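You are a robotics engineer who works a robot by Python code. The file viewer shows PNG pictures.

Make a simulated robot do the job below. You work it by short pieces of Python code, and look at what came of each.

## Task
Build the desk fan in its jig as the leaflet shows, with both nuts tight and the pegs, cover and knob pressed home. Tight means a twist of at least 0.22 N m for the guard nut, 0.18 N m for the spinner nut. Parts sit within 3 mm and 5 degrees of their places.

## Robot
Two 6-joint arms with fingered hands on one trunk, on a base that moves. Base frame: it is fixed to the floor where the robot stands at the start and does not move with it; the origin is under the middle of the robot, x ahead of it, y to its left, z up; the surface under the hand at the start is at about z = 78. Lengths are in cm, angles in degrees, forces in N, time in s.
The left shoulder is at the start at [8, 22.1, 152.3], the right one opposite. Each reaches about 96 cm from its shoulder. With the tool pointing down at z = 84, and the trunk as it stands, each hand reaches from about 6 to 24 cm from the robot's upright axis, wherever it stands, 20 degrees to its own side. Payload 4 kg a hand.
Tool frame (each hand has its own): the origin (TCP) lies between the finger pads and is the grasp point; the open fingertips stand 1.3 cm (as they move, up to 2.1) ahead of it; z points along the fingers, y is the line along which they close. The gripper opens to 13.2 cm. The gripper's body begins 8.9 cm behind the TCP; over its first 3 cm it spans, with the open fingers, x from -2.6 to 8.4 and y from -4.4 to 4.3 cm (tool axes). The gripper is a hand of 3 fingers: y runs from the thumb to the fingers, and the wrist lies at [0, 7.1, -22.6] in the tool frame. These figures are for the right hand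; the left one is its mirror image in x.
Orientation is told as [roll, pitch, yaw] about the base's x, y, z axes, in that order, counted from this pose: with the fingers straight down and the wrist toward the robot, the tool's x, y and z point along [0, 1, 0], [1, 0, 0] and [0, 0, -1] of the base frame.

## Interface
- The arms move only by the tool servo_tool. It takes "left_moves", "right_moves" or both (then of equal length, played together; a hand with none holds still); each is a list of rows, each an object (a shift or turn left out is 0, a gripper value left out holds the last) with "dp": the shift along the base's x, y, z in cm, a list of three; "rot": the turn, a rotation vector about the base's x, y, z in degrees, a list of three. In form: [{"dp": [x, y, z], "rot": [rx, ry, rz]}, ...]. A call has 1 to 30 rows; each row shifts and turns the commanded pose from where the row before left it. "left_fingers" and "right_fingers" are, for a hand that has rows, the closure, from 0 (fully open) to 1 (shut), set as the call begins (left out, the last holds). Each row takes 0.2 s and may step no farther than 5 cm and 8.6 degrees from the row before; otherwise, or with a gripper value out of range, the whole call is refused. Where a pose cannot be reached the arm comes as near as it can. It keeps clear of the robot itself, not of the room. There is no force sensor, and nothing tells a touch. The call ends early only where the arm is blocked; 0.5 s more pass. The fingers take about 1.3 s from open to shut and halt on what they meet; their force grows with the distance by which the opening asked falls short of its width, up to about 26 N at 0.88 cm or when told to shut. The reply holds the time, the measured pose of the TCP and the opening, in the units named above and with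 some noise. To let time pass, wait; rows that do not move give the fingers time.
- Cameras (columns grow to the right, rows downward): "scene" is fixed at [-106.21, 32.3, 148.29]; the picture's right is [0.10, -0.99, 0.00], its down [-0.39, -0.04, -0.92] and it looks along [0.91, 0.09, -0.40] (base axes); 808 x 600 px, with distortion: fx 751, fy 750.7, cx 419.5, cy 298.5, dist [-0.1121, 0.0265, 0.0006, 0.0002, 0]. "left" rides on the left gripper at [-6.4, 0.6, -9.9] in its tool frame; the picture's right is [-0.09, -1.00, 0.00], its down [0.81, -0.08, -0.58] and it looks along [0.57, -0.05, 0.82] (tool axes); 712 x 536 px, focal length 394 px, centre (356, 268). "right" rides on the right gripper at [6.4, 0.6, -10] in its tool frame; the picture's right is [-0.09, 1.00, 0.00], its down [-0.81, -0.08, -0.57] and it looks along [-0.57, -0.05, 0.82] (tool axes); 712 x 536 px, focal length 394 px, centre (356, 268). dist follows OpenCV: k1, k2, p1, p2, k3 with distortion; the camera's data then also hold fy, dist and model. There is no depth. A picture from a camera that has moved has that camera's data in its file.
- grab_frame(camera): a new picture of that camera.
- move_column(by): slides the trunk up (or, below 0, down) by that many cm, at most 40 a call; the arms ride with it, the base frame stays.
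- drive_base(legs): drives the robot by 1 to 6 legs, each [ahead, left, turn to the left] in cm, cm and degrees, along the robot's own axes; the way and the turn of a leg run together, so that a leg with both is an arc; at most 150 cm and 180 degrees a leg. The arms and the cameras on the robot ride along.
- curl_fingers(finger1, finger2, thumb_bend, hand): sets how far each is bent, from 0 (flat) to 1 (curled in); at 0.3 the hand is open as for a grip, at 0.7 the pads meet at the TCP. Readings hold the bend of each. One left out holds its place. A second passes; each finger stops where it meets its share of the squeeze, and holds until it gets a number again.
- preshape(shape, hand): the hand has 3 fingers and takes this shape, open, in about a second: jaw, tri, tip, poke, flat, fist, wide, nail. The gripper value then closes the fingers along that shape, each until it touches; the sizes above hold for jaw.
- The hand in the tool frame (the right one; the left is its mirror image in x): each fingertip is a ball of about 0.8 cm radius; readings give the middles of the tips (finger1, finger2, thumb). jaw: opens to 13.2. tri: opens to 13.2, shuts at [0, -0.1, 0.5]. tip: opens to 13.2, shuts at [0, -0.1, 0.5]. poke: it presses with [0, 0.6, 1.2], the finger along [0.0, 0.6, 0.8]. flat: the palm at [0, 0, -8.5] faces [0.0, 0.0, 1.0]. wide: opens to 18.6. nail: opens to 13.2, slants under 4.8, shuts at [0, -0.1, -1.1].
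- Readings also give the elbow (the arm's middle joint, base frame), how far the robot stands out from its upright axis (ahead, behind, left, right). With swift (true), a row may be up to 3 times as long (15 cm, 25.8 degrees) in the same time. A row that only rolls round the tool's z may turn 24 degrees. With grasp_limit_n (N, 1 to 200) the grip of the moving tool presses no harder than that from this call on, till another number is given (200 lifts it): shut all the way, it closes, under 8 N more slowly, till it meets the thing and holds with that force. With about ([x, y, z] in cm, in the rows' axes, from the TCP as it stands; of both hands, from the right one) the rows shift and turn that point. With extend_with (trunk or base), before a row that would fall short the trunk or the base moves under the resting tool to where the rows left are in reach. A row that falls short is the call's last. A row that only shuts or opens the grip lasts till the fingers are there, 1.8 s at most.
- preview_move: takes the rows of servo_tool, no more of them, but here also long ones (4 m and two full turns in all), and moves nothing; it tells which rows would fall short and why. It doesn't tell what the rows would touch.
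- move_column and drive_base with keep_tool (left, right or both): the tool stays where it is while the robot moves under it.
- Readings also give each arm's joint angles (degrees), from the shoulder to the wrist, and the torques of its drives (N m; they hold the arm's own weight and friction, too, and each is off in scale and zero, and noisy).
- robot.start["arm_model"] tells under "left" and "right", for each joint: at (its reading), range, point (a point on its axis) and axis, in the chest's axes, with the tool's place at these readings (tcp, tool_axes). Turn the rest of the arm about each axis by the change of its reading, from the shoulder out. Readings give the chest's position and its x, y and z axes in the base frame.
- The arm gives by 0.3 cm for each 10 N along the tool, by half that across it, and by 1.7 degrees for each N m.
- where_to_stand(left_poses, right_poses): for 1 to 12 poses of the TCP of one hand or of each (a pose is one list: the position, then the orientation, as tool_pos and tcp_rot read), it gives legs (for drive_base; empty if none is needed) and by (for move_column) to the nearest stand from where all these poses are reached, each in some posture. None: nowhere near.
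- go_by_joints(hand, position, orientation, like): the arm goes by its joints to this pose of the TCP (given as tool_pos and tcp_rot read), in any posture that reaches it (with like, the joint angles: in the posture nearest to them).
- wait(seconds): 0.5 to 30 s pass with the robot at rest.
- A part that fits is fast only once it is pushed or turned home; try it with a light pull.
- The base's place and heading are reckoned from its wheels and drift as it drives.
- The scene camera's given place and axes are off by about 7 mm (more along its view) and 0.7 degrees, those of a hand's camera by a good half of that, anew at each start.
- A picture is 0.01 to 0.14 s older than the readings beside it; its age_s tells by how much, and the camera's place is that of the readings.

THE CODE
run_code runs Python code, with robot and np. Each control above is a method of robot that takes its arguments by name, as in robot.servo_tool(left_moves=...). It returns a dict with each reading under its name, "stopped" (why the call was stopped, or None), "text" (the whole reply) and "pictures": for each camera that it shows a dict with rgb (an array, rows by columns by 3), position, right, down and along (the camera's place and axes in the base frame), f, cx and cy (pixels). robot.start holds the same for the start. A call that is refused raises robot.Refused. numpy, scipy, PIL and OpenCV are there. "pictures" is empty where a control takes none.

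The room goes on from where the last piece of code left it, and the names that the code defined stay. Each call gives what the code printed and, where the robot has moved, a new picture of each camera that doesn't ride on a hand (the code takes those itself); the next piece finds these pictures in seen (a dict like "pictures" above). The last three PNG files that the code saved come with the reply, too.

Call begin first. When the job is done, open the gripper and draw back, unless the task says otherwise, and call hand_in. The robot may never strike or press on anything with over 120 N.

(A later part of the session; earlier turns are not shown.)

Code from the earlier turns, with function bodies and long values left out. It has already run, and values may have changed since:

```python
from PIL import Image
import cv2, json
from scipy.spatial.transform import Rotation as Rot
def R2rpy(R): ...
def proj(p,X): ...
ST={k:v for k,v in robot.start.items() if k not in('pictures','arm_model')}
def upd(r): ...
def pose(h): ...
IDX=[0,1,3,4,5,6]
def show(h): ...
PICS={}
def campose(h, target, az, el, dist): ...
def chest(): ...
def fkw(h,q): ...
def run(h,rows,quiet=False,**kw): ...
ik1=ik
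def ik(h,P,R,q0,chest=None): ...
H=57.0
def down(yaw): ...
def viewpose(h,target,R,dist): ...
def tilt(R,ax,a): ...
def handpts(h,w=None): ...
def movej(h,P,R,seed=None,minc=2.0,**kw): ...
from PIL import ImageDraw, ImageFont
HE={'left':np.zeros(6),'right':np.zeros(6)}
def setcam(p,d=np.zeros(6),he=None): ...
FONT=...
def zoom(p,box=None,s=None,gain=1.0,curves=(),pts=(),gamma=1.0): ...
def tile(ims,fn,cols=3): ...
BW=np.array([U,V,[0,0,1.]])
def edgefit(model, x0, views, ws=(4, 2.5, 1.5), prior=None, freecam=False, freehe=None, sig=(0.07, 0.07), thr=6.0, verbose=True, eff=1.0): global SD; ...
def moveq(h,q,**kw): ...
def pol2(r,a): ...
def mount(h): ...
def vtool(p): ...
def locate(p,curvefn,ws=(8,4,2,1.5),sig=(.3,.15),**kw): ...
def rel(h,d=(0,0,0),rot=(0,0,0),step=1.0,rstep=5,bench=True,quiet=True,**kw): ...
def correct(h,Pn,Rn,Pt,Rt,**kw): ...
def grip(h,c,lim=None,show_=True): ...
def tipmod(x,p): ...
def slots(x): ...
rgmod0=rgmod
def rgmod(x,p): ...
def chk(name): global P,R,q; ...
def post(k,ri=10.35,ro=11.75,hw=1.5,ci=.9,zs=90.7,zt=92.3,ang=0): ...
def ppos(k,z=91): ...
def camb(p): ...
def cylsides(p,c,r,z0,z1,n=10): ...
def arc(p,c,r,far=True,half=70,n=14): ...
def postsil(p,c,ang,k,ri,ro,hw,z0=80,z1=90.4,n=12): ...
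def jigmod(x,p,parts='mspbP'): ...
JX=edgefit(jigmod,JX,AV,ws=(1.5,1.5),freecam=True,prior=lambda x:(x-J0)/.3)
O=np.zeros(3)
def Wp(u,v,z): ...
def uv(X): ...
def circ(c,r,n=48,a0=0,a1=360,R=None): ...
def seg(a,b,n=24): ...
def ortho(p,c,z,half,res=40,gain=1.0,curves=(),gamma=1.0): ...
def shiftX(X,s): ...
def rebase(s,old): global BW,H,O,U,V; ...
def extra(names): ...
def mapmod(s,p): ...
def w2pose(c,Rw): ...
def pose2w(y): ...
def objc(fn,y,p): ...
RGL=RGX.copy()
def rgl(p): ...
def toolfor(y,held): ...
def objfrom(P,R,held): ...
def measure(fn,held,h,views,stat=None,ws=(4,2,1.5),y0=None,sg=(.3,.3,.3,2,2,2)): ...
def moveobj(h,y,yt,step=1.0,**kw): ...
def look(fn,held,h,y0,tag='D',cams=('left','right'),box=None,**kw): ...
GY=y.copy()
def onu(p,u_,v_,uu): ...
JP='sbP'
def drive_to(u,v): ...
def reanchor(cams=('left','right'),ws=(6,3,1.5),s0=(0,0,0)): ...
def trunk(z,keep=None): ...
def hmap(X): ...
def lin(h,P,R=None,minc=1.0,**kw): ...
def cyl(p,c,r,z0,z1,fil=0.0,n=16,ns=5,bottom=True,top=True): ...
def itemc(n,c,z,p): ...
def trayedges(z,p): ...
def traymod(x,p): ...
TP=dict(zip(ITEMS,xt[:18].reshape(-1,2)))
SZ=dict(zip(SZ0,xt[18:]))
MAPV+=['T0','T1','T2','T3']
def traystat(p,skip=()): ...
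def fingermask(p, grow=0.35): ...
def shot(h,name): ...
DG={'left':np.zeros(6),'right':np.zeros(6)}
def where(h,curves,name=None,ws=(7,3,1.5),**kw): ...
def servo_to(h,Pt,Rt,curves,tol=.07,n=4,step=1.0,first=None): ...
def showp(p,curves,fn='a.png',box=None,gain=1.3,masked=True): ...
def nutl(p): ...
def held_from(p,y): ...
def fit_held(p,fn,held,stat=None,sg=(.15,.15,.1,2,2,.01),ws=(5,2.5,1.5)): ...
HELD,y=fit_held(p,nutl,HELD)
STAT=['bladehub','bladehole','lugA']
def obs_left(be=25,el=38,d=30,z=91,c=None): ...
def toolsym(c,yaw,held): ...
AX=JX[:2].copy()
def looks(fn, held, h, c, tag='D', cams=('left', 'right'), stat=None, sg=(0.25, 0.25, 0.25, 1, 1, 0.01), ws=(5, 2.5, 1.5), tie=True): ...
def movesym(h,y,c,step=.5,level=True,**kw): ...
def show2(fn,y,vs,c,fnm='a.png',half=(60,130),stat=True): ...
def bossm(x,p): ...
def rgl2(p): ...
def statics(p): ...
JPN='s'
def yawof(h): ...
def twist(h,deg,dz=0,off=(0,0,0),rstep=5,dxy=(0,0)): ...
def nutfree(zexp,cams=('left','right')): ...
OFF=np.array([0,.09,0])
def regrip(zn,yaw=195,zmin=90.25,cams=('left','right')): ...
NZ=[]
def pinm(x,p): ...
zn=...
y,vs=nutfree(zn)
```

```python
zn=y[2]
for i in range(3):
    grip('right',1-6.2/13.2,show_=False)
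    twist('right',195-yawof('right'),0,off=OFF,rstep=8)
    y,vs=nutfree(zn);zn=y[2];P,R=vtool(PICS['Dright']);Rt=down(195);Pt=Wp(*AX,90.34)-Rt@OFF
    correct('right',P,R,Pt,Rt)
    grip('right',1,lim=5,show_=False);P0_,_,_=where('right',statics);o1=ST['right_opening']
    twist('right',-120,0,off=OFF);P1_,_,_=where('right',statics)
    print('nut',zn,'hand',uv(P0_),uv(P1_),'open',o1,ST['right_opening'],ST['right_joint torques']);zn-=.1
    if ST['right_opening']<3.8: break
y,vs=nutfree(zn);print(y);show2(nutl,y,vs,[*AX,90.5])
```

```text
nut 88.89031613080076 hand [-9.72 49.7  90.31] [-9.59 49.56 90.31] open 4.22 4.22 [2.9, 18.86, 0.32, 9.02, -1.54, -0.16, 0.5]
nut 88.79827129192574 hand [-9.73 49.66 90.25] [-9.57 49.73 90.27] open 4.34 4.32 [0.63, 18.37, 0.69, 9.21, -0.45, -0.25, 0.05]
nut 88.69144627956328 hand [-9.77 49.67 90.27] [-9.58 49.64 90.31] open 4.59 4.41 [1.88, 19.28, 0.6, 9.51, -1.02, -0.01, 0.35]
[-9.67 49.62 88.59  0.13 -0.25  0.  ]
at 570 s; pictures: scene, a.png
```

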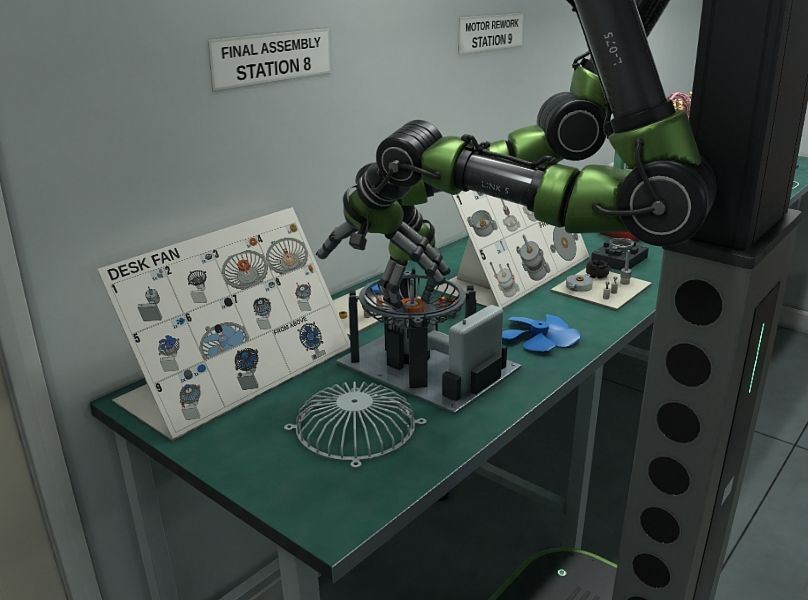

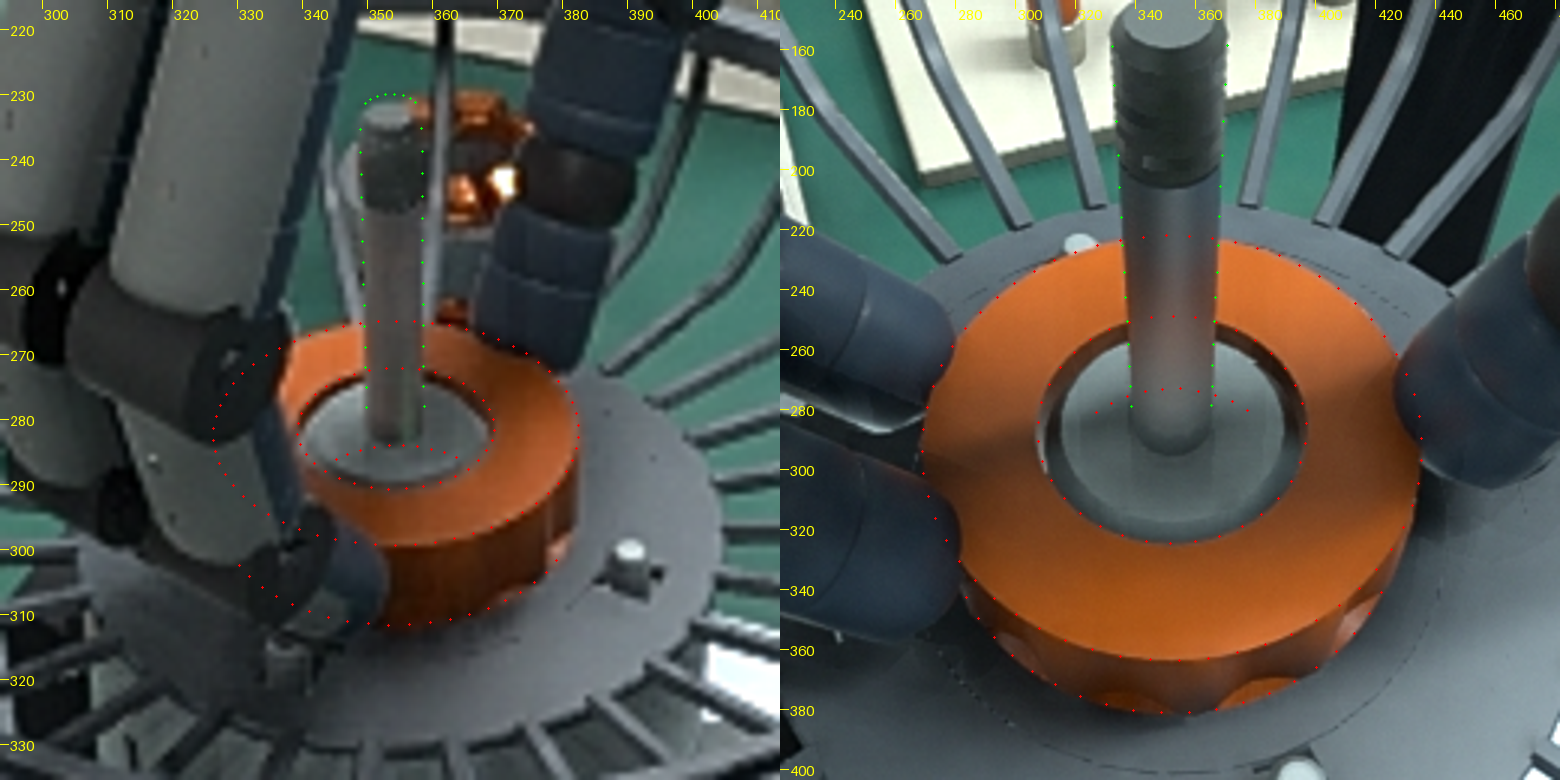

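```python
def strip(p,c,r,z0,z1,a0,half=70,W=1120,Hh=110,gain=1.8,label=''):
    a=np.radians(a0+np.linspace(-half,half,W));z=np.linspace(z1,z0,Hh);A_,Z_=np.meshgrid(a,z)
    X=np.stack([c[0]+r*np.cos(A_),c[1]+r*np.sin(A_),Z_],-1).reshape(-1,3)@BW+O
    q_=proj(p,X).astype(np.float32).reshape(Hh,W,2);im=cv2.remap(p['rgb'],q_[...,0],q_[...,1],cv2.INTER_CUBIC).astype(float)
    im=Image.fromarray(np.clip(im*gain*90/max(im.mean()*1.6,1),0,255).astype(np.uint8));d=ImageDraw.Draw(im)
    for t in range(-60,61,10):
        x=(t+half)/(2*half)*W;d.line([x,0,x,10],fill='cyan')
    d.text((2,12),label,fill='white',font=FONT);return im
def handstrip(zn,r=2.47,hh=1.37,label=''):
    P,R,p=where('right',statics);ax=R[:,0]@BW.T;a0=np.degrees(np.arctan2(ax[1],ax[0]))
    print(label,'yaw',round((R2rpy(R)[2]-H)%360,1),'hand',uv(P),'open',ST['right_opening'],'tips',ST['right_fingertips'],'tq',ST['right_joint torques'])
    return strip(p,AX,r,zn-.15,zn+hh,a0,label=label+' %.1f'%a0)
zn=88.59
y,vs=regrip(zn,zmin=90.3);zn=y[2]
grip('right',1,lim=5,show_=False);ims=[handstrip(zn,label='0')]
for i in range(4):
    twist('right',-30,0,off=OFF);zn-=.025;ims.append(handstrip(zn,label=str(i+1)))
tile(ims,'b.png',1)
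y,vs=nutfree(zn);print(y);show2(nutl,y,vs,[*AX,90.5])
```

```text
nut [-9.72 49.61 88.61] hand err [0.06 0.08 0.11]
0 yaw 195.0 hand [-9.77 49.69 90.27] open 4.58 tips [[1.14, 3.01, 0.53], [-1.23, 3.59, 0.51], [0.02, -3.02, 0.44]] tq [0.44, 11.17, 0.45, 9.57, -0.34, 0.46, -0.12]
1 yaw 164.7 hand [-9.71 49.8  90.21] open 4.44 tips [[1.14, 3.01, 0.53], [-1.18, 3.13, 0.45], [-0.09, -2.85, 0.31]] tq [0.21, 13.27, 0.36, 9.83, -0.41, 0.25, -0.09]
2 yaw 134.9 hand [-9.63 49.78 90.22] open 4.44 tips [[1.14, 3.01, 0.53], [-1.18, 3.13, 0.45], [-0.02, -2.9, 0.33]] tq [-0.2, 15.55, 0.48, 9.46, -0.03, 0.22, 0.02]
3 yaw 105.2 hand [-9.57 49.75 90.25] open 4.3 tips [[1.14, 3.01, 0.53], [-1.14, 3.07, 0.47], [-0.02, -2.9, 0.33]] tq [0.59, 17.88, 0.57, 9.04, -0.43, 0.2, 0.15]
4 yaw 74.9 hand [-9.51 49.74 90.28] open 4.36 tips [[1.14, 3.01, 0.53], [-1.14, 3.07, 0.47], [-0.02, -2.9, 0.33]] tq [0.36, 17.35, 0.54, 8.54, -0.16, -0.47, -0.12]
[-9.65 49.66 88.48  0.18 -0.22  0.  ]
at 588 s; pictures: scene, b.png, a.png
```

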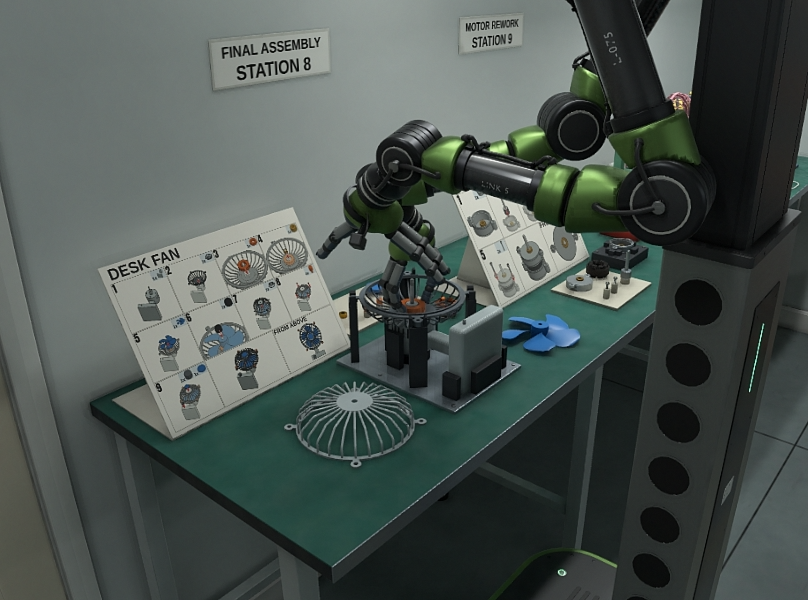

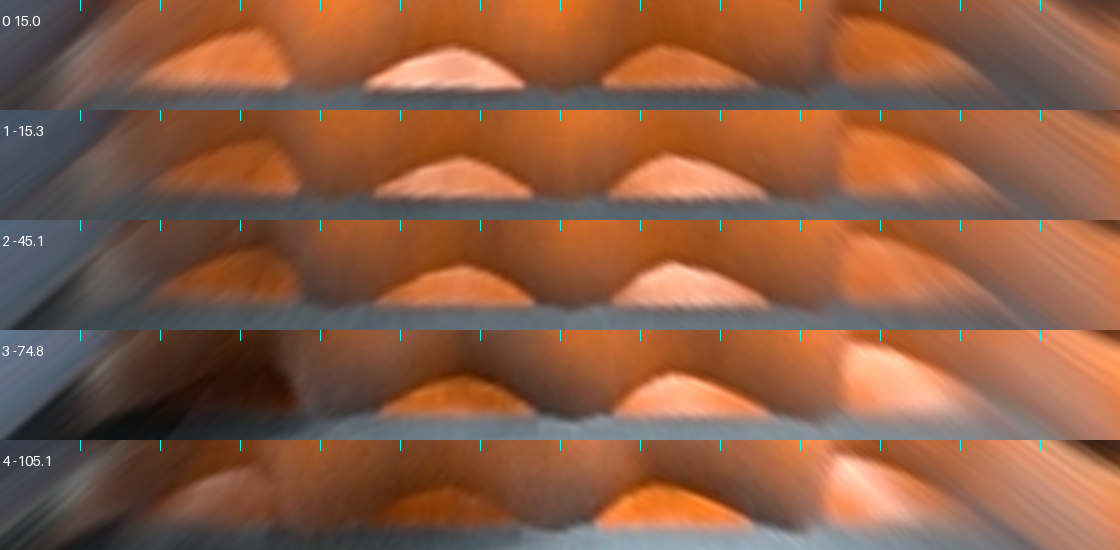

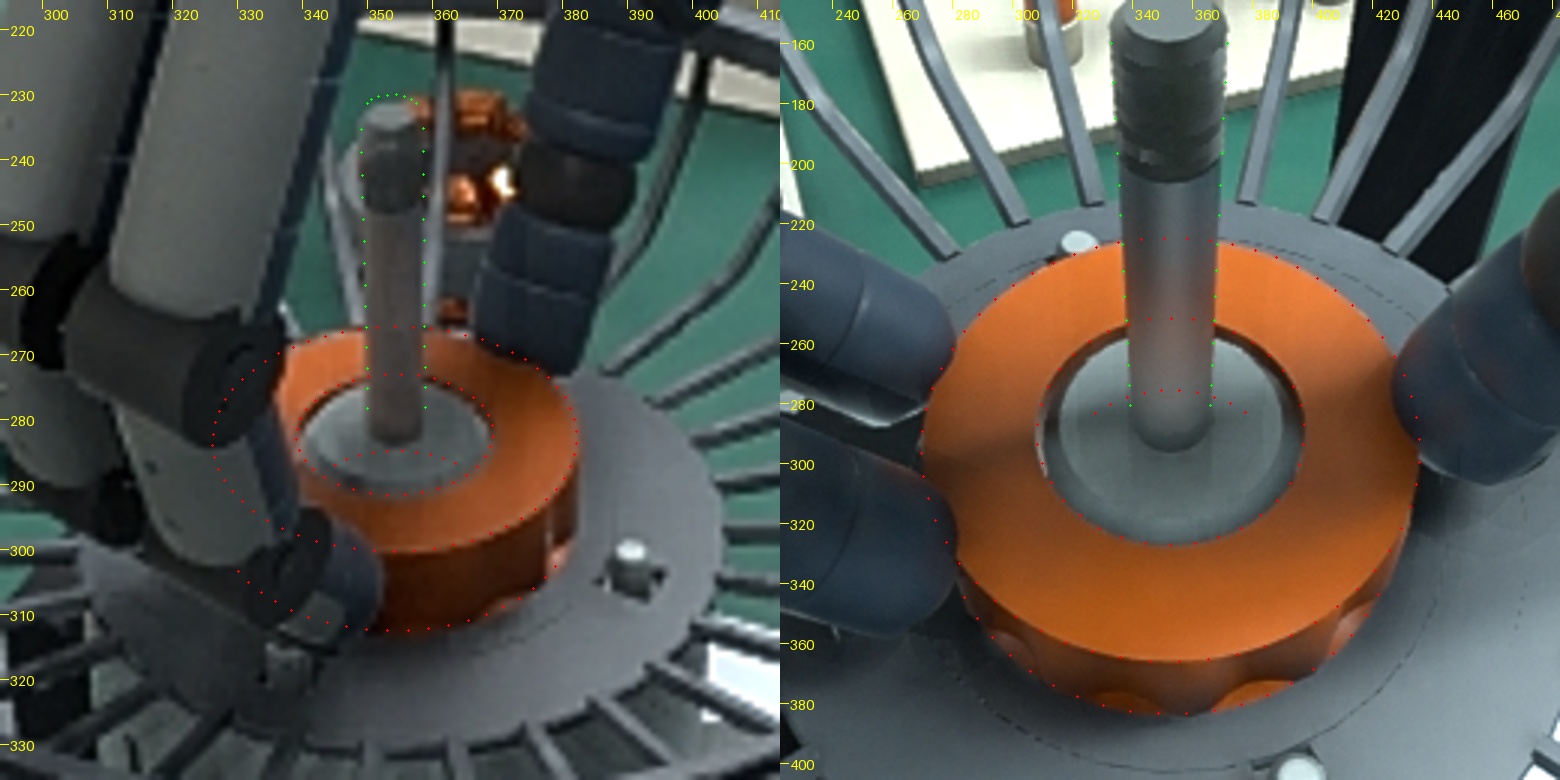

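```python
def benchstrip(zn,a0,label='',r=2.47,hh=1.37):
    P,R,p=where('right',statics)
    print(label,'yaw',round((R2rpy(R)[2]-H)%360,1),'rd',round(yawof('right'),1),'hand',uv(P),'open',ST['right_opening'],'tips',ST['right_fingertips'],'tq',ST['right_joint torques'])
    return strip(p,AX,r,zn-.15,zn+hh,a0,label=label,Hh=80),P,R
grip('right',1-6.0/13.2,show_=False);rel('right',(0,0,.3));twist('right',144-yawof('right'),0,off=OFF,rstep=8)
Rt=down(144);Pt=Wp(*AX,90.03)-Rt@OFF
servo_to('right',Pt,Rt,statics,n=3)
ims=[]
for i in range(4):
    im,P,R=benchstrip(88.47,-45,'free %d'%i);ims.append(im)
    if np.linalg.norm(P-Pt)>.1: correct('right',P,R,Pt,Rt)
    grip('right',1,lim=10,show_=False);upd(robot.wait(seconds=.5))
    twist('right',-18,0,off=OFF,rstep=3)
    im,P,R=benchstrip(88.47,-45,'held %d'%i);ims.append(im)
    grip('right',1-6.0/13.2,show_=False);twist('right',18,0,off=OFF,rstep=6)
im,P,R=benchstrip(88.47,-45,'free end');ims.append(im)
tile(ims,'b.png',1)
```

```text
err [-0.07  0.13  0.52] [ 0.24 -0.1  -0.03]
 err [-0.01 -0.04 -0.01] [ 0.2  -0.13 -0.06]
free 0 yaw 143.9 rd 144.0 hand [-9.64 49.65 90.02] open 5.95 tips [[1.27, 3.8, 0.5], [-1.17, 3.81, 0.64], [0.03, -3.95, 0.5]] tq [0.55, 13.43, 0.55, 8.93, -0.4, -0.02, -0.14]
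held 0 yaw 126.4 rd 126.3 hand [-9.59 49.67 89.96] open 4.23 tips [[1.18, 2.9, 0.47], [-1.1, 3.05, 0.44], [0.0, -2.88, 0.45]] tq [0.84, 15.49, 0.36, 9.38, -0.68, -0.06, -0.02]
free 1 yaw 144.2 rd 143.9 hand [-9.57 49.62 90.08] open 5.96 tips [[1.19, 3.78, 0.55], [-1.14, 3.75, 0.54], [0.0, -3.9, 0.41]] tq [0.43, 12.93, 0.37, 8.99, -0.42, -0.06, -0.08]
held 1 yaw 126.4 rd 126.2 hand [-9.62 49.69 89.94] open 4.34 tips [[1.2, 2.91, 0.5], [-1.2, 3.0, 0.56], [-0.04, -2.93, 0.29]] tq [0.94, 17.14, 0.53, 9.73, -0.71, 0.19, 0.3]
free 2 yaw 143.9 rd 143.7 hand [-9.64 49.73 89.99] open 6.01 tips [[1.17, 3.85, 0.49], [-1.2, 3.77, 0.52], [-0.01, -3.86, 0.55]] tq [0.21, 13.52, 0.75, 9.02, -0.42, -0.09, -0.1]
held 2 yaw 126.5 rd 126.1 hand [-9.62 49.71 89.98] open 4.2 tips [[1.2, 2.95, 0.43], [-1.21, 3.02, 0.5], [0.06, -2.98, 0.42]] tq [0.95, 17.37, 0.47, 9.84, -0.61, 0.2, 0.38]
free 3 yaw 143.9 rd 143.7 hand [-9.69 49.78 89.99] open 5.93 tips [[1.22, 3.82, 0.45], [-1.2, 3.81, 0.55], [-0.02, -3.98, 0.38]] tq [0.37, 13.36, 0.42, 8.81, -0.38, -0.12, -0.09]
held 3 yaw 126.7 rd 126.5 hand [-9.55 49.58 90.01] open 4.22 tips [[1.16, 2.81, 0.46], [-1.19, 3.12, 0.5], [0.03, -2.86, 0.47]] tq [0.69, 15.87, 0.53, 9.75, -0.58, 0.01, 0.28]
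free end yaw 144.0 rd 143.7 hand [-9.71 49.58 90.02] open 5.97 tips [[1.19, 3.72, 0.51], [-1.22, 3.79, 0.6], [0.01, -3.92, 0.36]] tq [0.48, 12.82, 0.51, 8.83, -0.38, -0.07, -0.08]
at 624 s; pictures: scene, b.png
```

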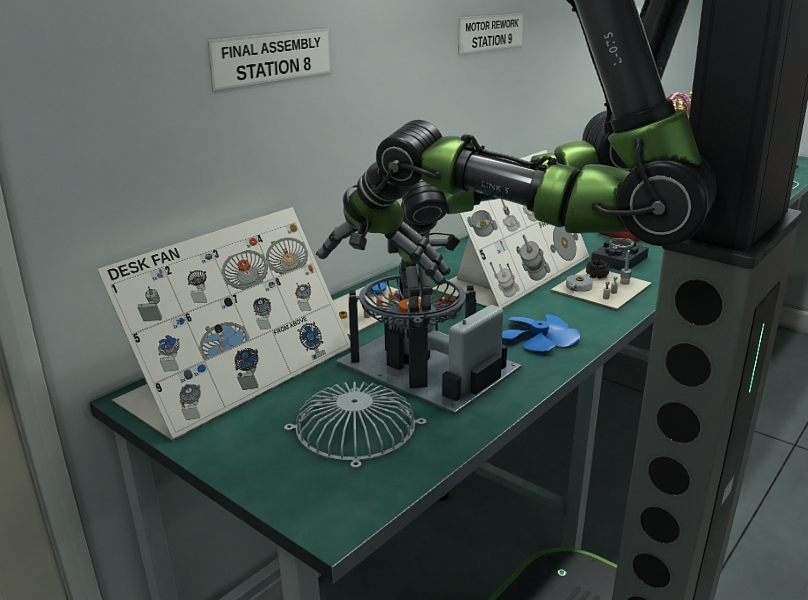

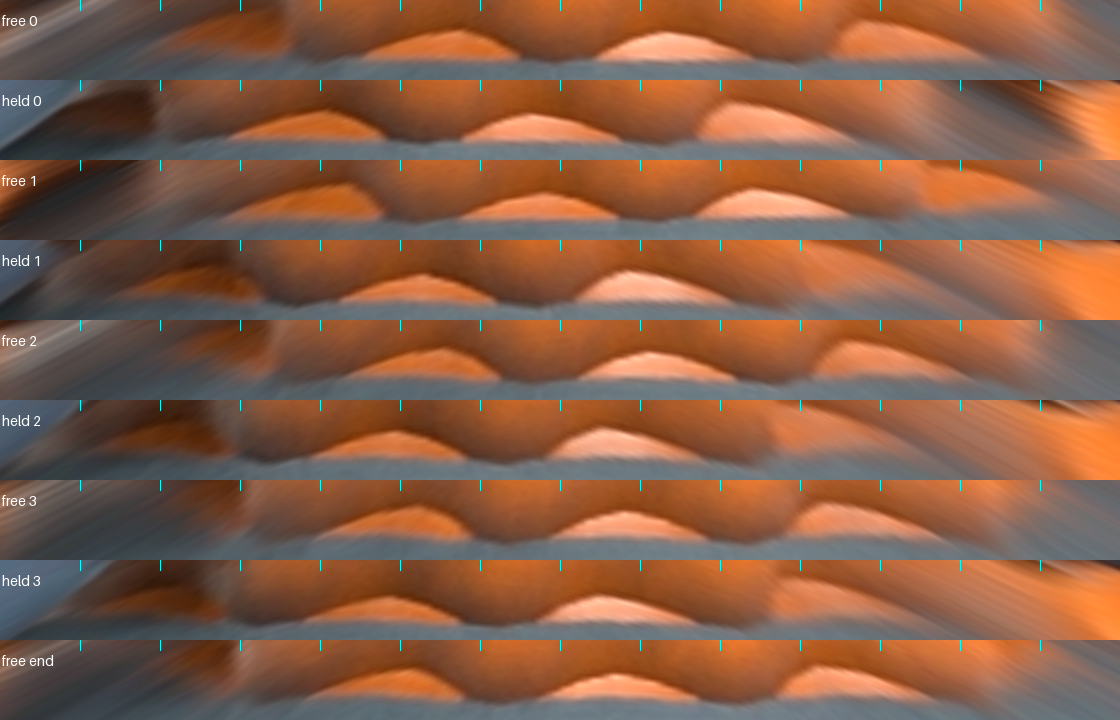

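```python
ims=[ims[-1]]
Pt=Wp(*AX,89.98)-Rt@OFF
for i in range(2):
    correct('right',P,R,Pt,Rt)
    grip('right',1,lim=15,show_=False);upd(robot.wait(seconds=.5));print('before',ST['right_joint torques'],round(yawof('right'),1))
    twist('right',-15,0,off=OFF,rstep=2.5)
    im,P,R=benchstrip(88.47,-45,'held %d'%i);ims.append(im)
    grip('right',1-6.0/13.2,show_=False);upd(robot.wait(seconds=.5));print('released',ST['right_joint torques'],round(yawof('right'),1))
    twist('right',15,0,off=OFF,rstep=6)
    im,P,R=benchstrip(88.47,-45,'free');ims.append(im)
tile(ims,'b.png',1)
rel('right',(0,0,8),step=2)
y,vs=nutfree(88.45);print(y);NUTY=y.copy();show2(nutl,y,vs,[*AX,90.5])
```

```text
before [0.58, 13.68, 0.36, 9.2, -0.46, -0.13, -0.26] 143.6
held 0 yaw 130.1 rd 129.6 hand [-9.37 49.49 89.92] open 4.19 tips [[1.2, 2.73, 0.54], [-1.16, 3.19, 0.58], [-0.01, -2.87, 0.34]] tq [1.94, 18.02, 0.57, 10.18, -1.24, 0.69, 0.77]
released [0.44, 13.71, 0.55, 8.76, -0.35, -0.15, -0.15] 129.1
free yaw 144.1 rd 144.1 hand [-9.56 49.8  90.02] open 5.99 tips [[1.22, 3.81, 0.45], [-1.22, 3.76, 0.59], [0.0, -3.88, 0.47]] tq [0.49, 13.07, 0.38, 8.95, -0.41, -0.07, -0.1]
before [0.46, 13.45, 0.59, 9.33, -0.38, -0.16, -0.12] 144.0
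held 1 yaw 129.7 rd 129.4 hand [-9.39 49.43 89.87] open 4.15 tips [[1.23, 2.69, 0.52], [-1.24, 3.04, 0.5], [-0.01, -2.91, 0.46]] tq [0.72, 17.14, 0.45, 9.89, -0.39, 0.48, 0.62]
released [0.48, 13.88, 0.55, 8.7, -0.38, -0.18, -0.12] 128.8
free yaw 143.5 rd 143.9 hand [-9.65 49.59 90.02] open 5.96 tips [[1.2, 3.79, 0.53], [-1.19, 3.81, 0.51], [0.01, -3.86, 0.31]] tq [0.5, 13.26, 0.51, 8.44, -0.38, -0.1, -0.12]
[-9.68 49.63 88.47  0.41 -0.29 -0.  ]
at 643 s; pictures: scene, b.png, a.png
```

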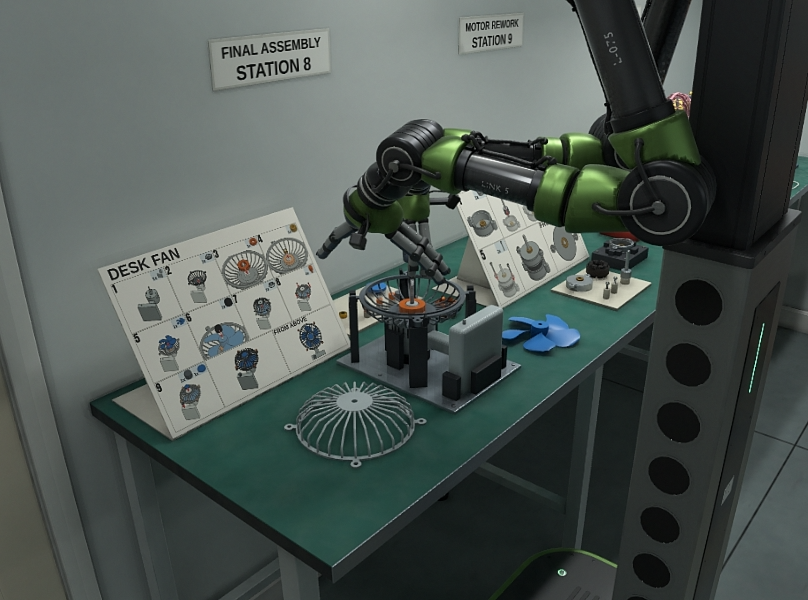

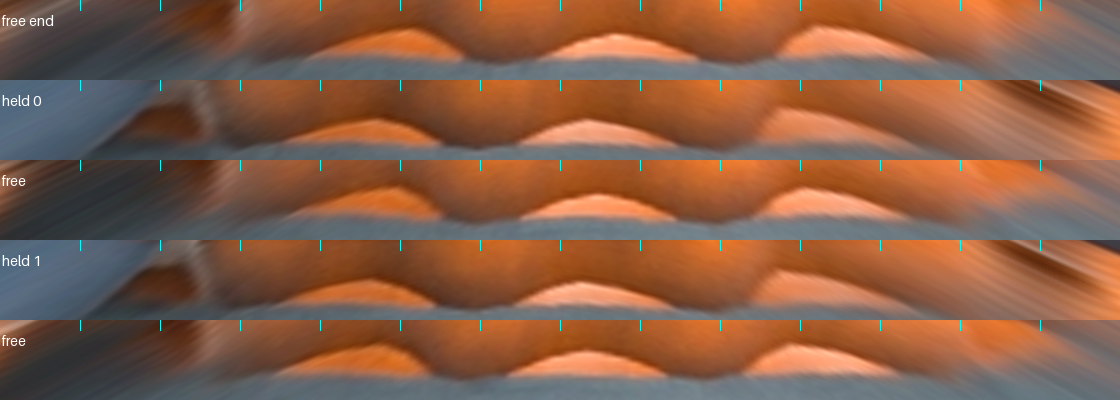

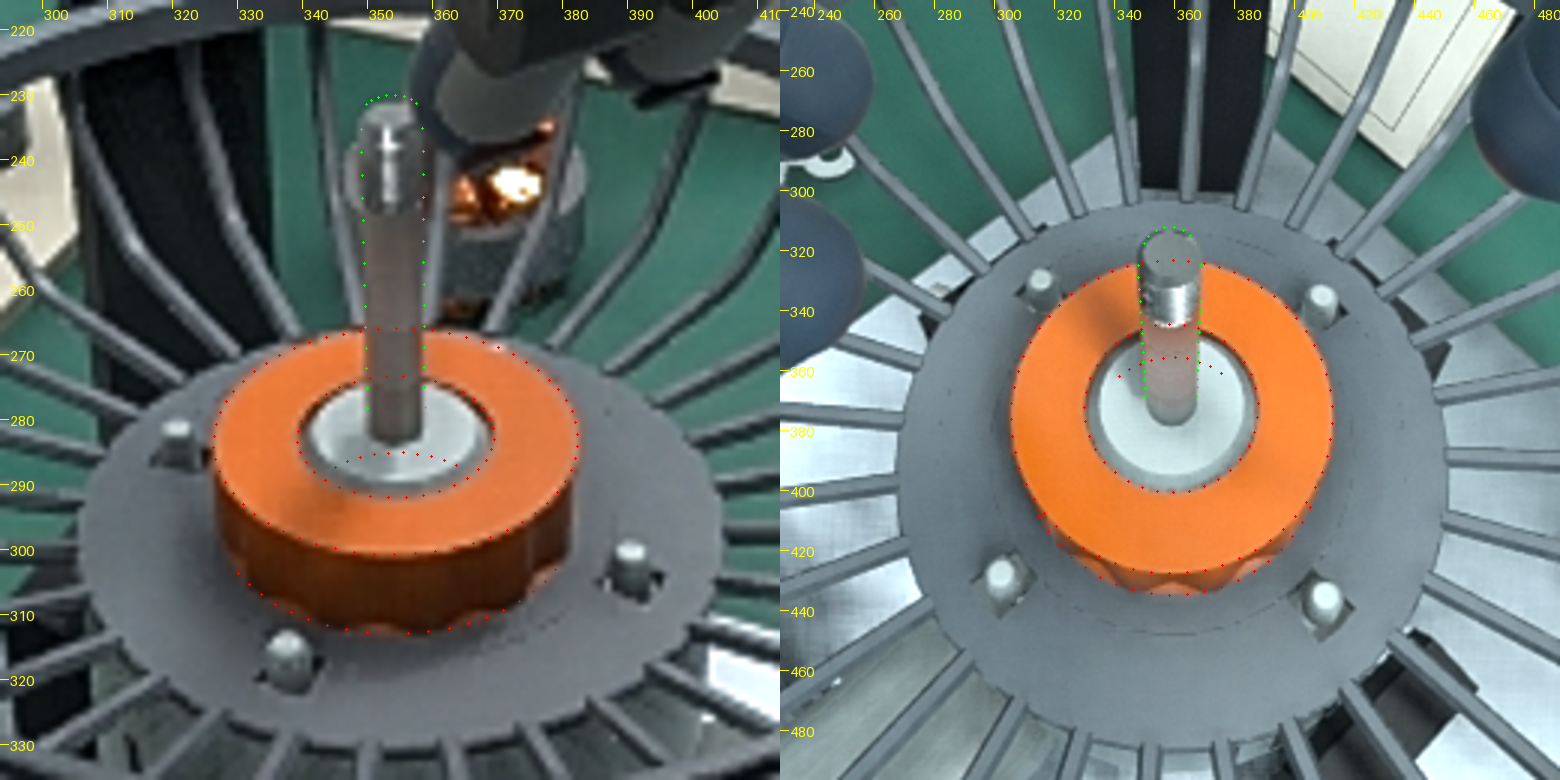

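```python
def wrench(h,q,dt):
    q=np.array(q,float);P,R=fkw(h,q);J=[]
    for i in IDX:
        q2=q.copy();q2[i]+=.01;P2,R2=fkw(h,q2);J.append(np.r_[(P2-P)/100,Rot.from_matrix(R2@R.T).as_rotvec()]/np.radians(.01))
    w=np.linalg.solve(np.array(J),np.array(dt)[IDX]);return w[:3]@BW.T,w[3:]@BW.T
qq,_=ik('right',Wp(*AX,90),down(129),ST['right_joint angles'])
print(wrench('right',qq,np.array([1.94,18.02,0.57,10.18,-1.24,0.69,0.77])-[0.44,13.71,0.55,8.76,-0.35,-0.15,-0.15]))
print(wrench('right',qq,np.array([0.72,17.14,0.45,9.89,-0.39,0.48,0.62])-[0.48,13.88,0.55,8.7,-0.38,-0.18,-0.12]))
def nuttop(p): return [circ([*AX,NUTY[2]+1.37],SZ['nut_r'],60)]
def statics(p):
    far=p['position'][2]>107 or np.linalg.norm(camb(p)[:2]-AX)>14
    return jigmod(JX,p,JP if far else JPN)+extra(STAT)+objc(rgl2,GY,p)+(nuttop(p) if NUTVIS else [])
NUTVIS=True
upd(robot.preshape(shape='wide',hand='right'))
P_,R_=campose('right',Wp(*AX,91),156+H-90,36,34);print(uv(P_),ik('right',P_,R_,ST['right_joint angles']))
lin('right',Wp(2,47,104),down(150));movej('right',P_,R_);QOBR=ST['right_joint angles']
shot('right','E0')
upd(robot.preshape(shape='jaw',hand='left'))
for yaw,tx,ty,d in[(200,0,0,26),(165,0,0,26),(240,0,0,26),(275,0,0,26),(230,14,0,28),(230,0,-15,26),(215,-14,14,29)]:
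    R_=tilt(tilt(down(yaw),0,tx),1,ty);P_=viewpose('left',Wp(*AX,90),R_,d);print(uv(P_),ik('left',P_,R_,[-30,0,0,100,-20,-70,-120]))
```

```text
(array([-4.09,  8.23, -1.81]), array([-0.26, -0.72, -0.69]))
(array([-4.31,  4.28, -1.01]), array([-0.23, -0.33, -0.57]))
[  6.93  42.26 103.63] (array([ -18.49,  -30.69,    0.  ,  129.25,  -15.07,  -55.64, -131.67]), np.float64(2.726178982802124e-13))
right [29.77, 30.6, 103.8] [-18.7, 2.0, -142.4] open 18.49 q [-18.3, -31.4, 0.0, 130.0, -15.0, -55.4, -132.3] t 646.9
[-17.35  46.08 101.42] (array([ -25.93,  -16.03,    0.  ,  118.14,  -28.36,  -73.78, -133.48]), np.float64(1.1679674884637742e-10))
[-17.99  51.12 101.42] (array([-10.4 , -11.6 ,   0.  , 114.1 ,   6.43, -62.65, 172.  ]), np.float64(1.7216066100977907))
[-13.28  41.97 101.42] (array([ -39.9 ,  -10.81,    0.  ,  113.72,  -41.1 , -105.9 ,  -91.28]), np.float64(3.0231152680730266e-14))
[ -8.25  41.29 101.42] (array([ -39.79,   -6.51,    0.  ,  104.64,  -31.06, -115.  ,  -57.72]), np.float64(6.216758003181459))
[-12.81  39.76 102.48] (array([ -54.06,  -13.8 ,    0.  ,  114.15,  -55.17, -107.  ,  -90.55]), np.float64(6.462507542799446e-13))
[-12.47  45.2  103.21] (array([ -38.01,    1.  ,    0.  ,  103.41,  -43.84, -110.46, -111.77]), np.float64(4.361590652525608e-09))
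[-21.54  43.56 100.9 ] (array([  -4.33,  -20.66,    0.  ,  121.41,   -7.94,  -73.23, -134.18]), np.float64(1.1316061702793592e-13))
at 648 s; pictures: scene
```

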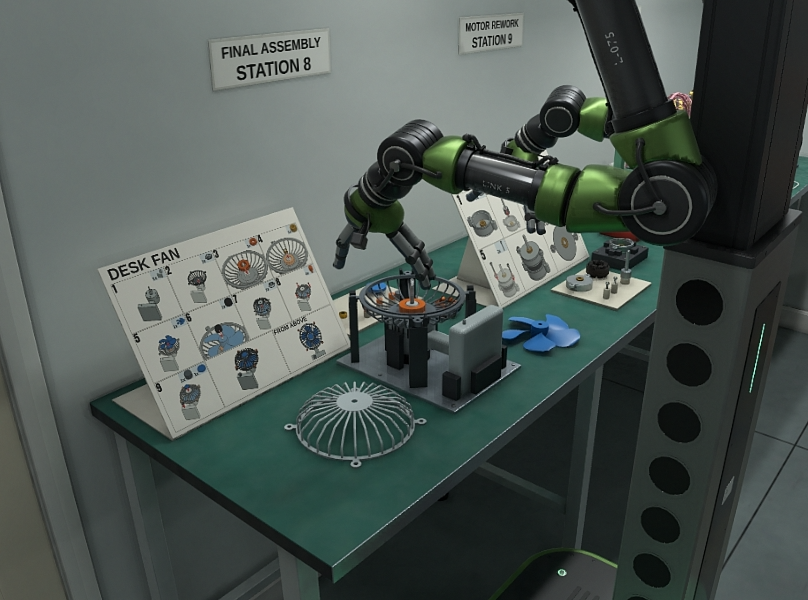

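```python
LV=[]
for i,(yaw,tx,ty,d,o) in enumerate([(200,0,0,26,13.2),(175,0,0,26,11),(215,-14,14,29,9),(240,0,0,26,13.2),(258,0,0,23,7),(230,12,0,28,11),(228,0,-15,26,5)]):
    R_=tilt(tilt(down(yaw),0,tx),1,ty);P_=viewpose('left',Wp(*AX,90),R_,d)
    grip('left',1-o/13.2,show_=False)
    movej('left',P_,R_,quiet=True);shot('left','L%d'%i);LV.append('L%d'%i);shot('right','LR%d'%i)
def m(s,p): return [shiftX(c,s) for c in statics(dict(position=shiftX(p['position'],-np.array(s))))]
for v in LV+['E0']: locate(PICS[v],statics,ws=(7,3),verbose=False)
s=edgefit(m,[0,0,0],LV+['E0'],ws=(2,1.5,1.5),freecam=True,freehe=['left'],prior=lambda s:s/[.15,.15,.15]);print(s,HE['left'],SD[-6:]);print(np.array([PICS[v]['d'] for v in LV+['E0']]))
tile([zoom(v,s=.75,curves=[np.concatenate(m(s,PICS[v]))],gain=1.2) for v in LV+['E0','LR4']],'a.png',3)
```

```text
n [776, 778, 679, 739, 649, 726, 566, 717] med [0.22 0.22 0.22 0.26 0.24 0.25 0.26 0.2 ]
[-0.13  0.16 -0.14] [-0.02 -0.08  0.2   0.24  0.07  0.15] [0.05 0.04 0.03 0.03 0.04 0.05]
[[ 0.06 -0.02 -0.06  0.01 -0.06 -0.06]
 [-0.    0.01 -0.   -0.07 -0.09 -0.06]
 [-0.15  0.04 -0.09  0.03 -0.13 -0.08]
 [ 0.05  0.04  0.02 -0.12 -0.01  0.06]
 [-0.01  0.01  0.02 -0.1   0.03  0.05]
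 [ 0.07 -0.13 -0.03 -0.08  0.03  0.18]
 [ 0.03  0.05  0.05  0.17  0.08 -0.1 ]
 [-0.03 -0.06  0.02 -0.11 -0.25  0.04]]
at 675 s; pictures: scene, a.png
```

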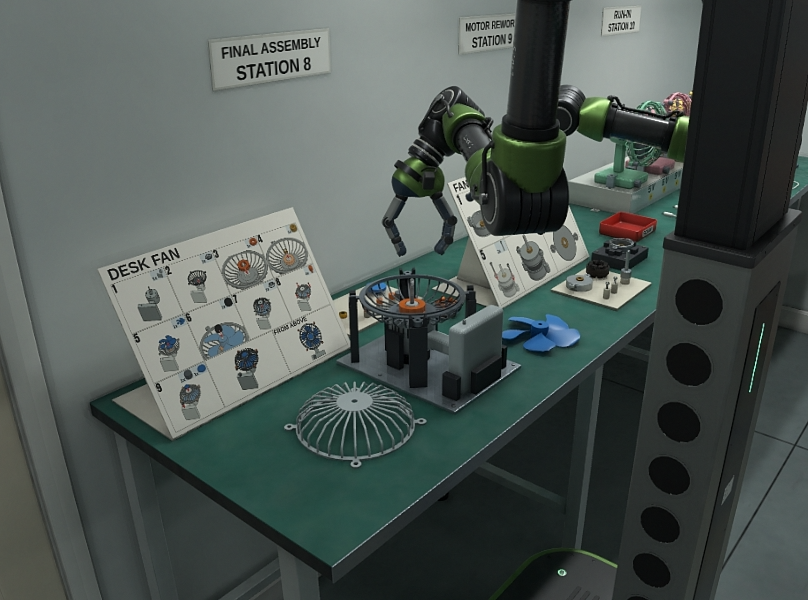

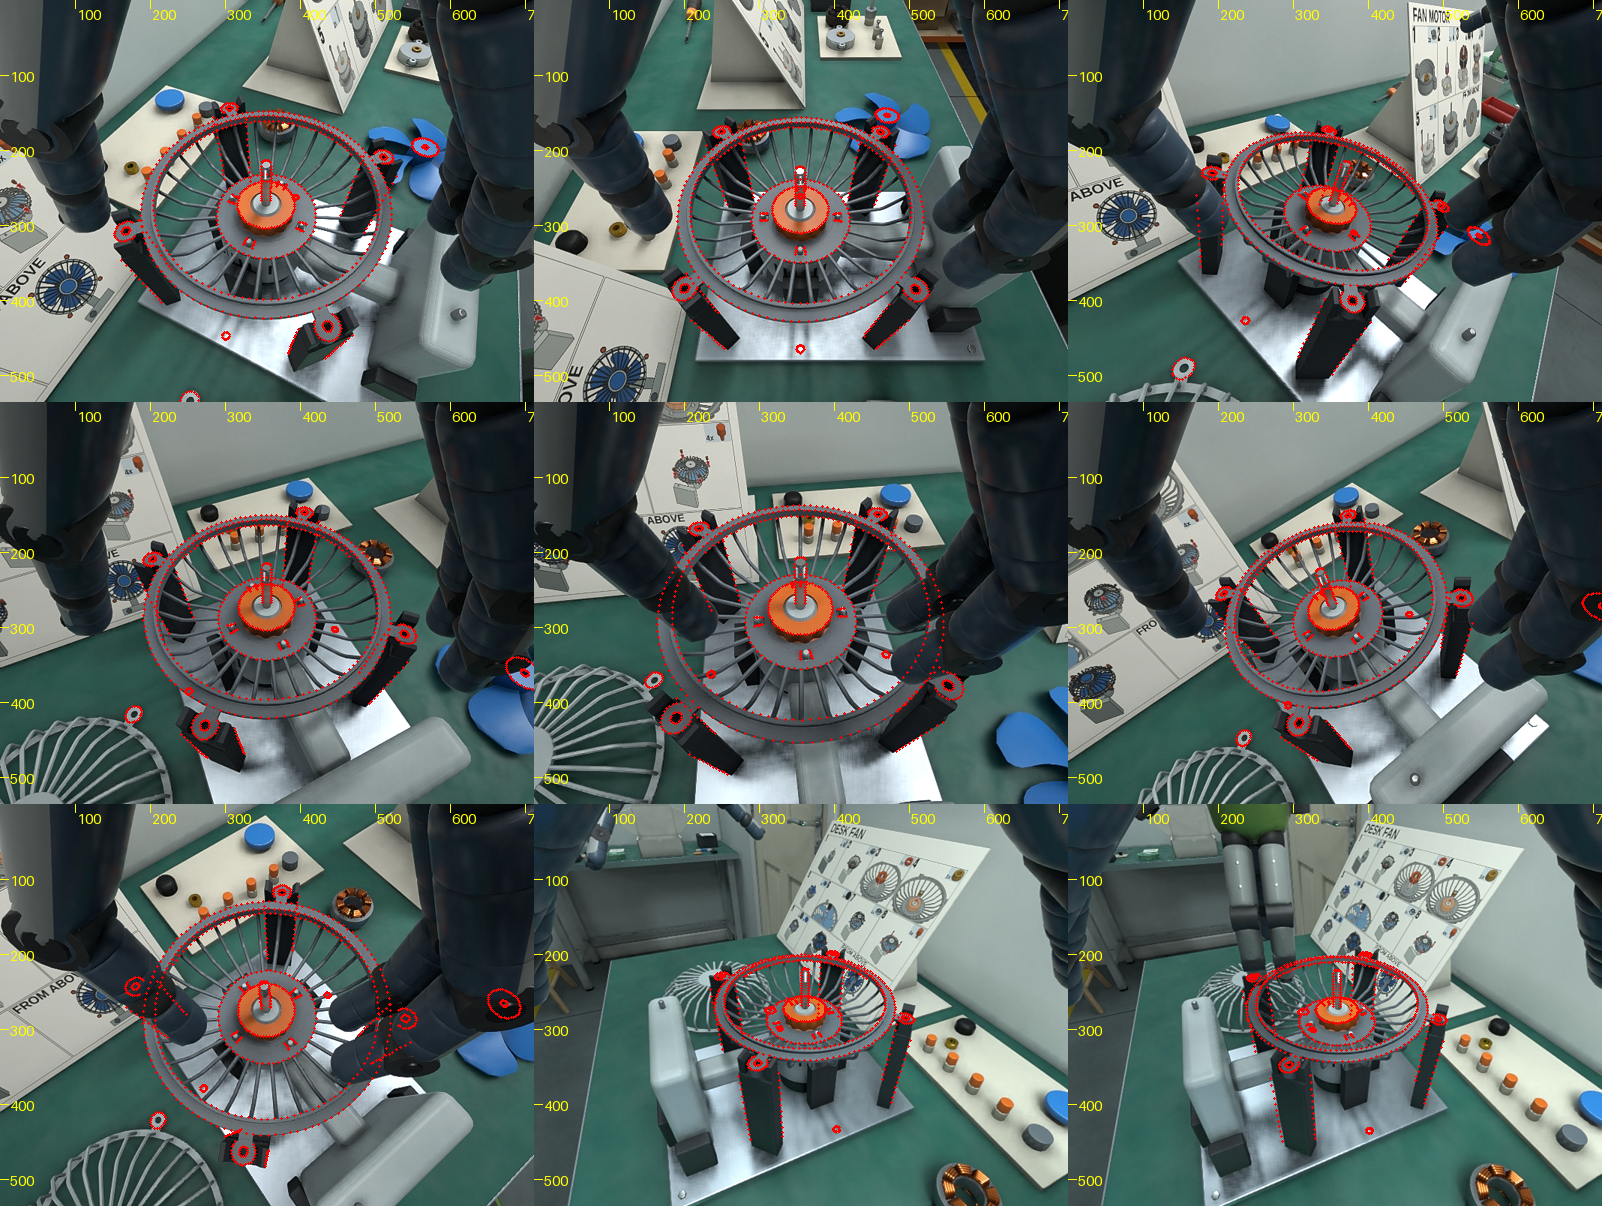

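```python
rebase(s,[v for v in MAPV]);mount('left');mount('right');MAPV+=LV+['E0']
for v in LV+['E0']: PICS[v]['fixed']=False
def m2(x,p): return objc(rgl2,x,p)+jigmod(JX,p,'sbP')+extra(STAT)+nuttop(p)
GY=edgefit(m2,GY,LV+['E0'],ws=(1.5,1.5),freecam=True);print('guard',GY)
def shm(x,p): return cylsides(p,x[:2],x[2],90.5,93.3,14)+cylsides(p,x[:2],x[3],93.7,94.6,6)+[circ([x[0],x[1],x[4]],x[5],16)]
xs=edgefit(shm,[*AX,.38,.39,94.87,.3],LV+['E0','Dright'],ws=(2,1.5));print('shaft',xs,AX)
def nomask(v): p=dict(PICS[v]);p.pop('mask',None);return p
print('left tips',edgefit(tipmod,[0,0,-.1,.8,.9],[nomask(v) for v in LV],ws=(5,3,2)))
print('right tips',edgefit(tipmod,[0,0,-.1,.8,.9],[nomask(v) for v in ['T0','T1','T2','T3','Dright','B15','B17','B20','B21']],ws=(5,3,2)))
c,A=chest()
for nm,yaws in(('spacer',(250,260,270,280)),('spin',(245,255,265))):
  for cz in(134,130,126,122):
    print(nm,cz,[(lambda r:(int(r[0][3]),int(r[0][5])) if r[1]<.05 else None)(ik1('left',Wp(*TP[nm],80),down(yaw),[-20,30,0,70,-30,-70,-100],(np.r_[c[:2],cz],A))) for yaw in yaws])
```

```text
n [777, 778, 679, 740, 654, 728, 567, 711] med [0.21 0.2  0.2  0.24 0.25 0.22 0.24 0.22]
guard [-9.67 49.58 88.47  0.05 -0.05  0.02]
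n [56, 55, 55, 56, 55, 56, 56, 56, 41] med [0.15 0.2  0.11 0.14 0.22 0.09 0.15 0.28 0.44]
shaft [-9.7  49.61  0.38  0.39 94.92  0.3 ] [-9.68 49.62]
n [51, 41, 56, 47, 46, 59, 57] med [0.74 0.36 0.99 0.96 1.4  0.73 0.45]
left tips [-0.12  0.01 -0.05  0.77  0.95]
n [56, 52, 58, 58, 57, 33, 28, 32, 30] med [0.94 0.95 0.73 0.57 0.83 0.83 1.61 0.8  1.21]
right tips [-0.05 -0.02  0.03  0.77  0.79]
spacer 134 [(41, -90), (33, -93), (21, -94), None]
spacer 130 [(50, -96), (45, -100), (38, -103), (30, -106)]
spacer 126 [(57, -101), (52, -105), (47, -109), (41, -113)]
spacer 122 [(62, -105), (58, -110), (53, -114), None]
spin 134 [None, None, None]
spin 130 [(34, -84), (20, -86), None]
spin 126 [(44, -91), (36, -94), (25, -96)]
spin 122 [(50, -96), (44, -100), (37, -103)]
at 675 s; pictures: none, as the robot has not moved
```

```python
JX[:2]=AX=np.array([-9.69,49.61]);JX[5]=.38;JX[6]=94.86
QPR=[62,5,0,135,0,-40,-150]
P_,R_=fkw('right',np.array(QPR,float));print(uv(P_),[uv(P_+R_@t) for t in handpts('right')])
moveq('right',QPR)
grip('left',1-3.0/13.2)
Rg=down(260);Pg=Wp(*TP['spacer'],80.0)-Rg@[0,.24,0]
lin('left',Wp(-4,58,104),down(245));trunk(140,'left')
lin('left',Wp(-3,68,98),down(250));trunk(128,'left');show('left');print(uv(ST['left_elbow']),uv(ST['right_elbow']))
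P,R,p=where('left',traystat);print(uv(P),uv(pose('left')[0]));showp(p,traystat(p))
```

```text
[ 63.71  45.21 140.19] [array([ 57.01,  44.34, 132.36]), array([ 55.93,  46.12, 133.58]), array([ 69.33,  43.33, 148.57]), array([ 55.44,  42.74, 131.53]), array([ 53.48,  45.61, 133.51]), array([ 69.41,  42.1 , 150.35]), array([ 62.55,  32.89, 139.73]), array([ 60.18,  30.13, 141.39]), array([ 46.2 ,  30.64, 143.99])]
right [78.48, 1.51, 140.1] [-50.7, 49.6, 137.7] open 18.49 q [63.3, 4.8, 0.0, 134.7, 1.8, -39.4, -150.5] t 682.1
grip 0.7727272727272727 open 2.98 [0.61, 0.61, 0.61] [[-1.17, 2.33, 0.55], [1.2, 2.33, 0.51], [0.01, -2.41, 0.43]]
chest [0.72, 8.14, 150.89] L [ -4.23  58.17 104.42] R [ 63.83  45.02 133.14] ['left hand out of reach, approached as far as the arm can: row 1']
chest [0.81, 8.08, 138.2] L [-2.89 67.65 97.81] R [ 63.87  45.07 120.55] ['left hand out of reach, approached as far as the arm can: row 1']
left [35.69, 57.59, 97.81] [-0.1, -0.2, -53.9] open 2.98 q [-31.5, 37.6, 0.0, 75.1, -43.4, -114.0, -97.1] t 691.6
[-13.39  36.71 110.81] [ 23.69  18.45 100.91]
[-3.   68.06 97.78] [-2.9  67.65 97.78]
at 692 s; pictures: scene, a.png
```

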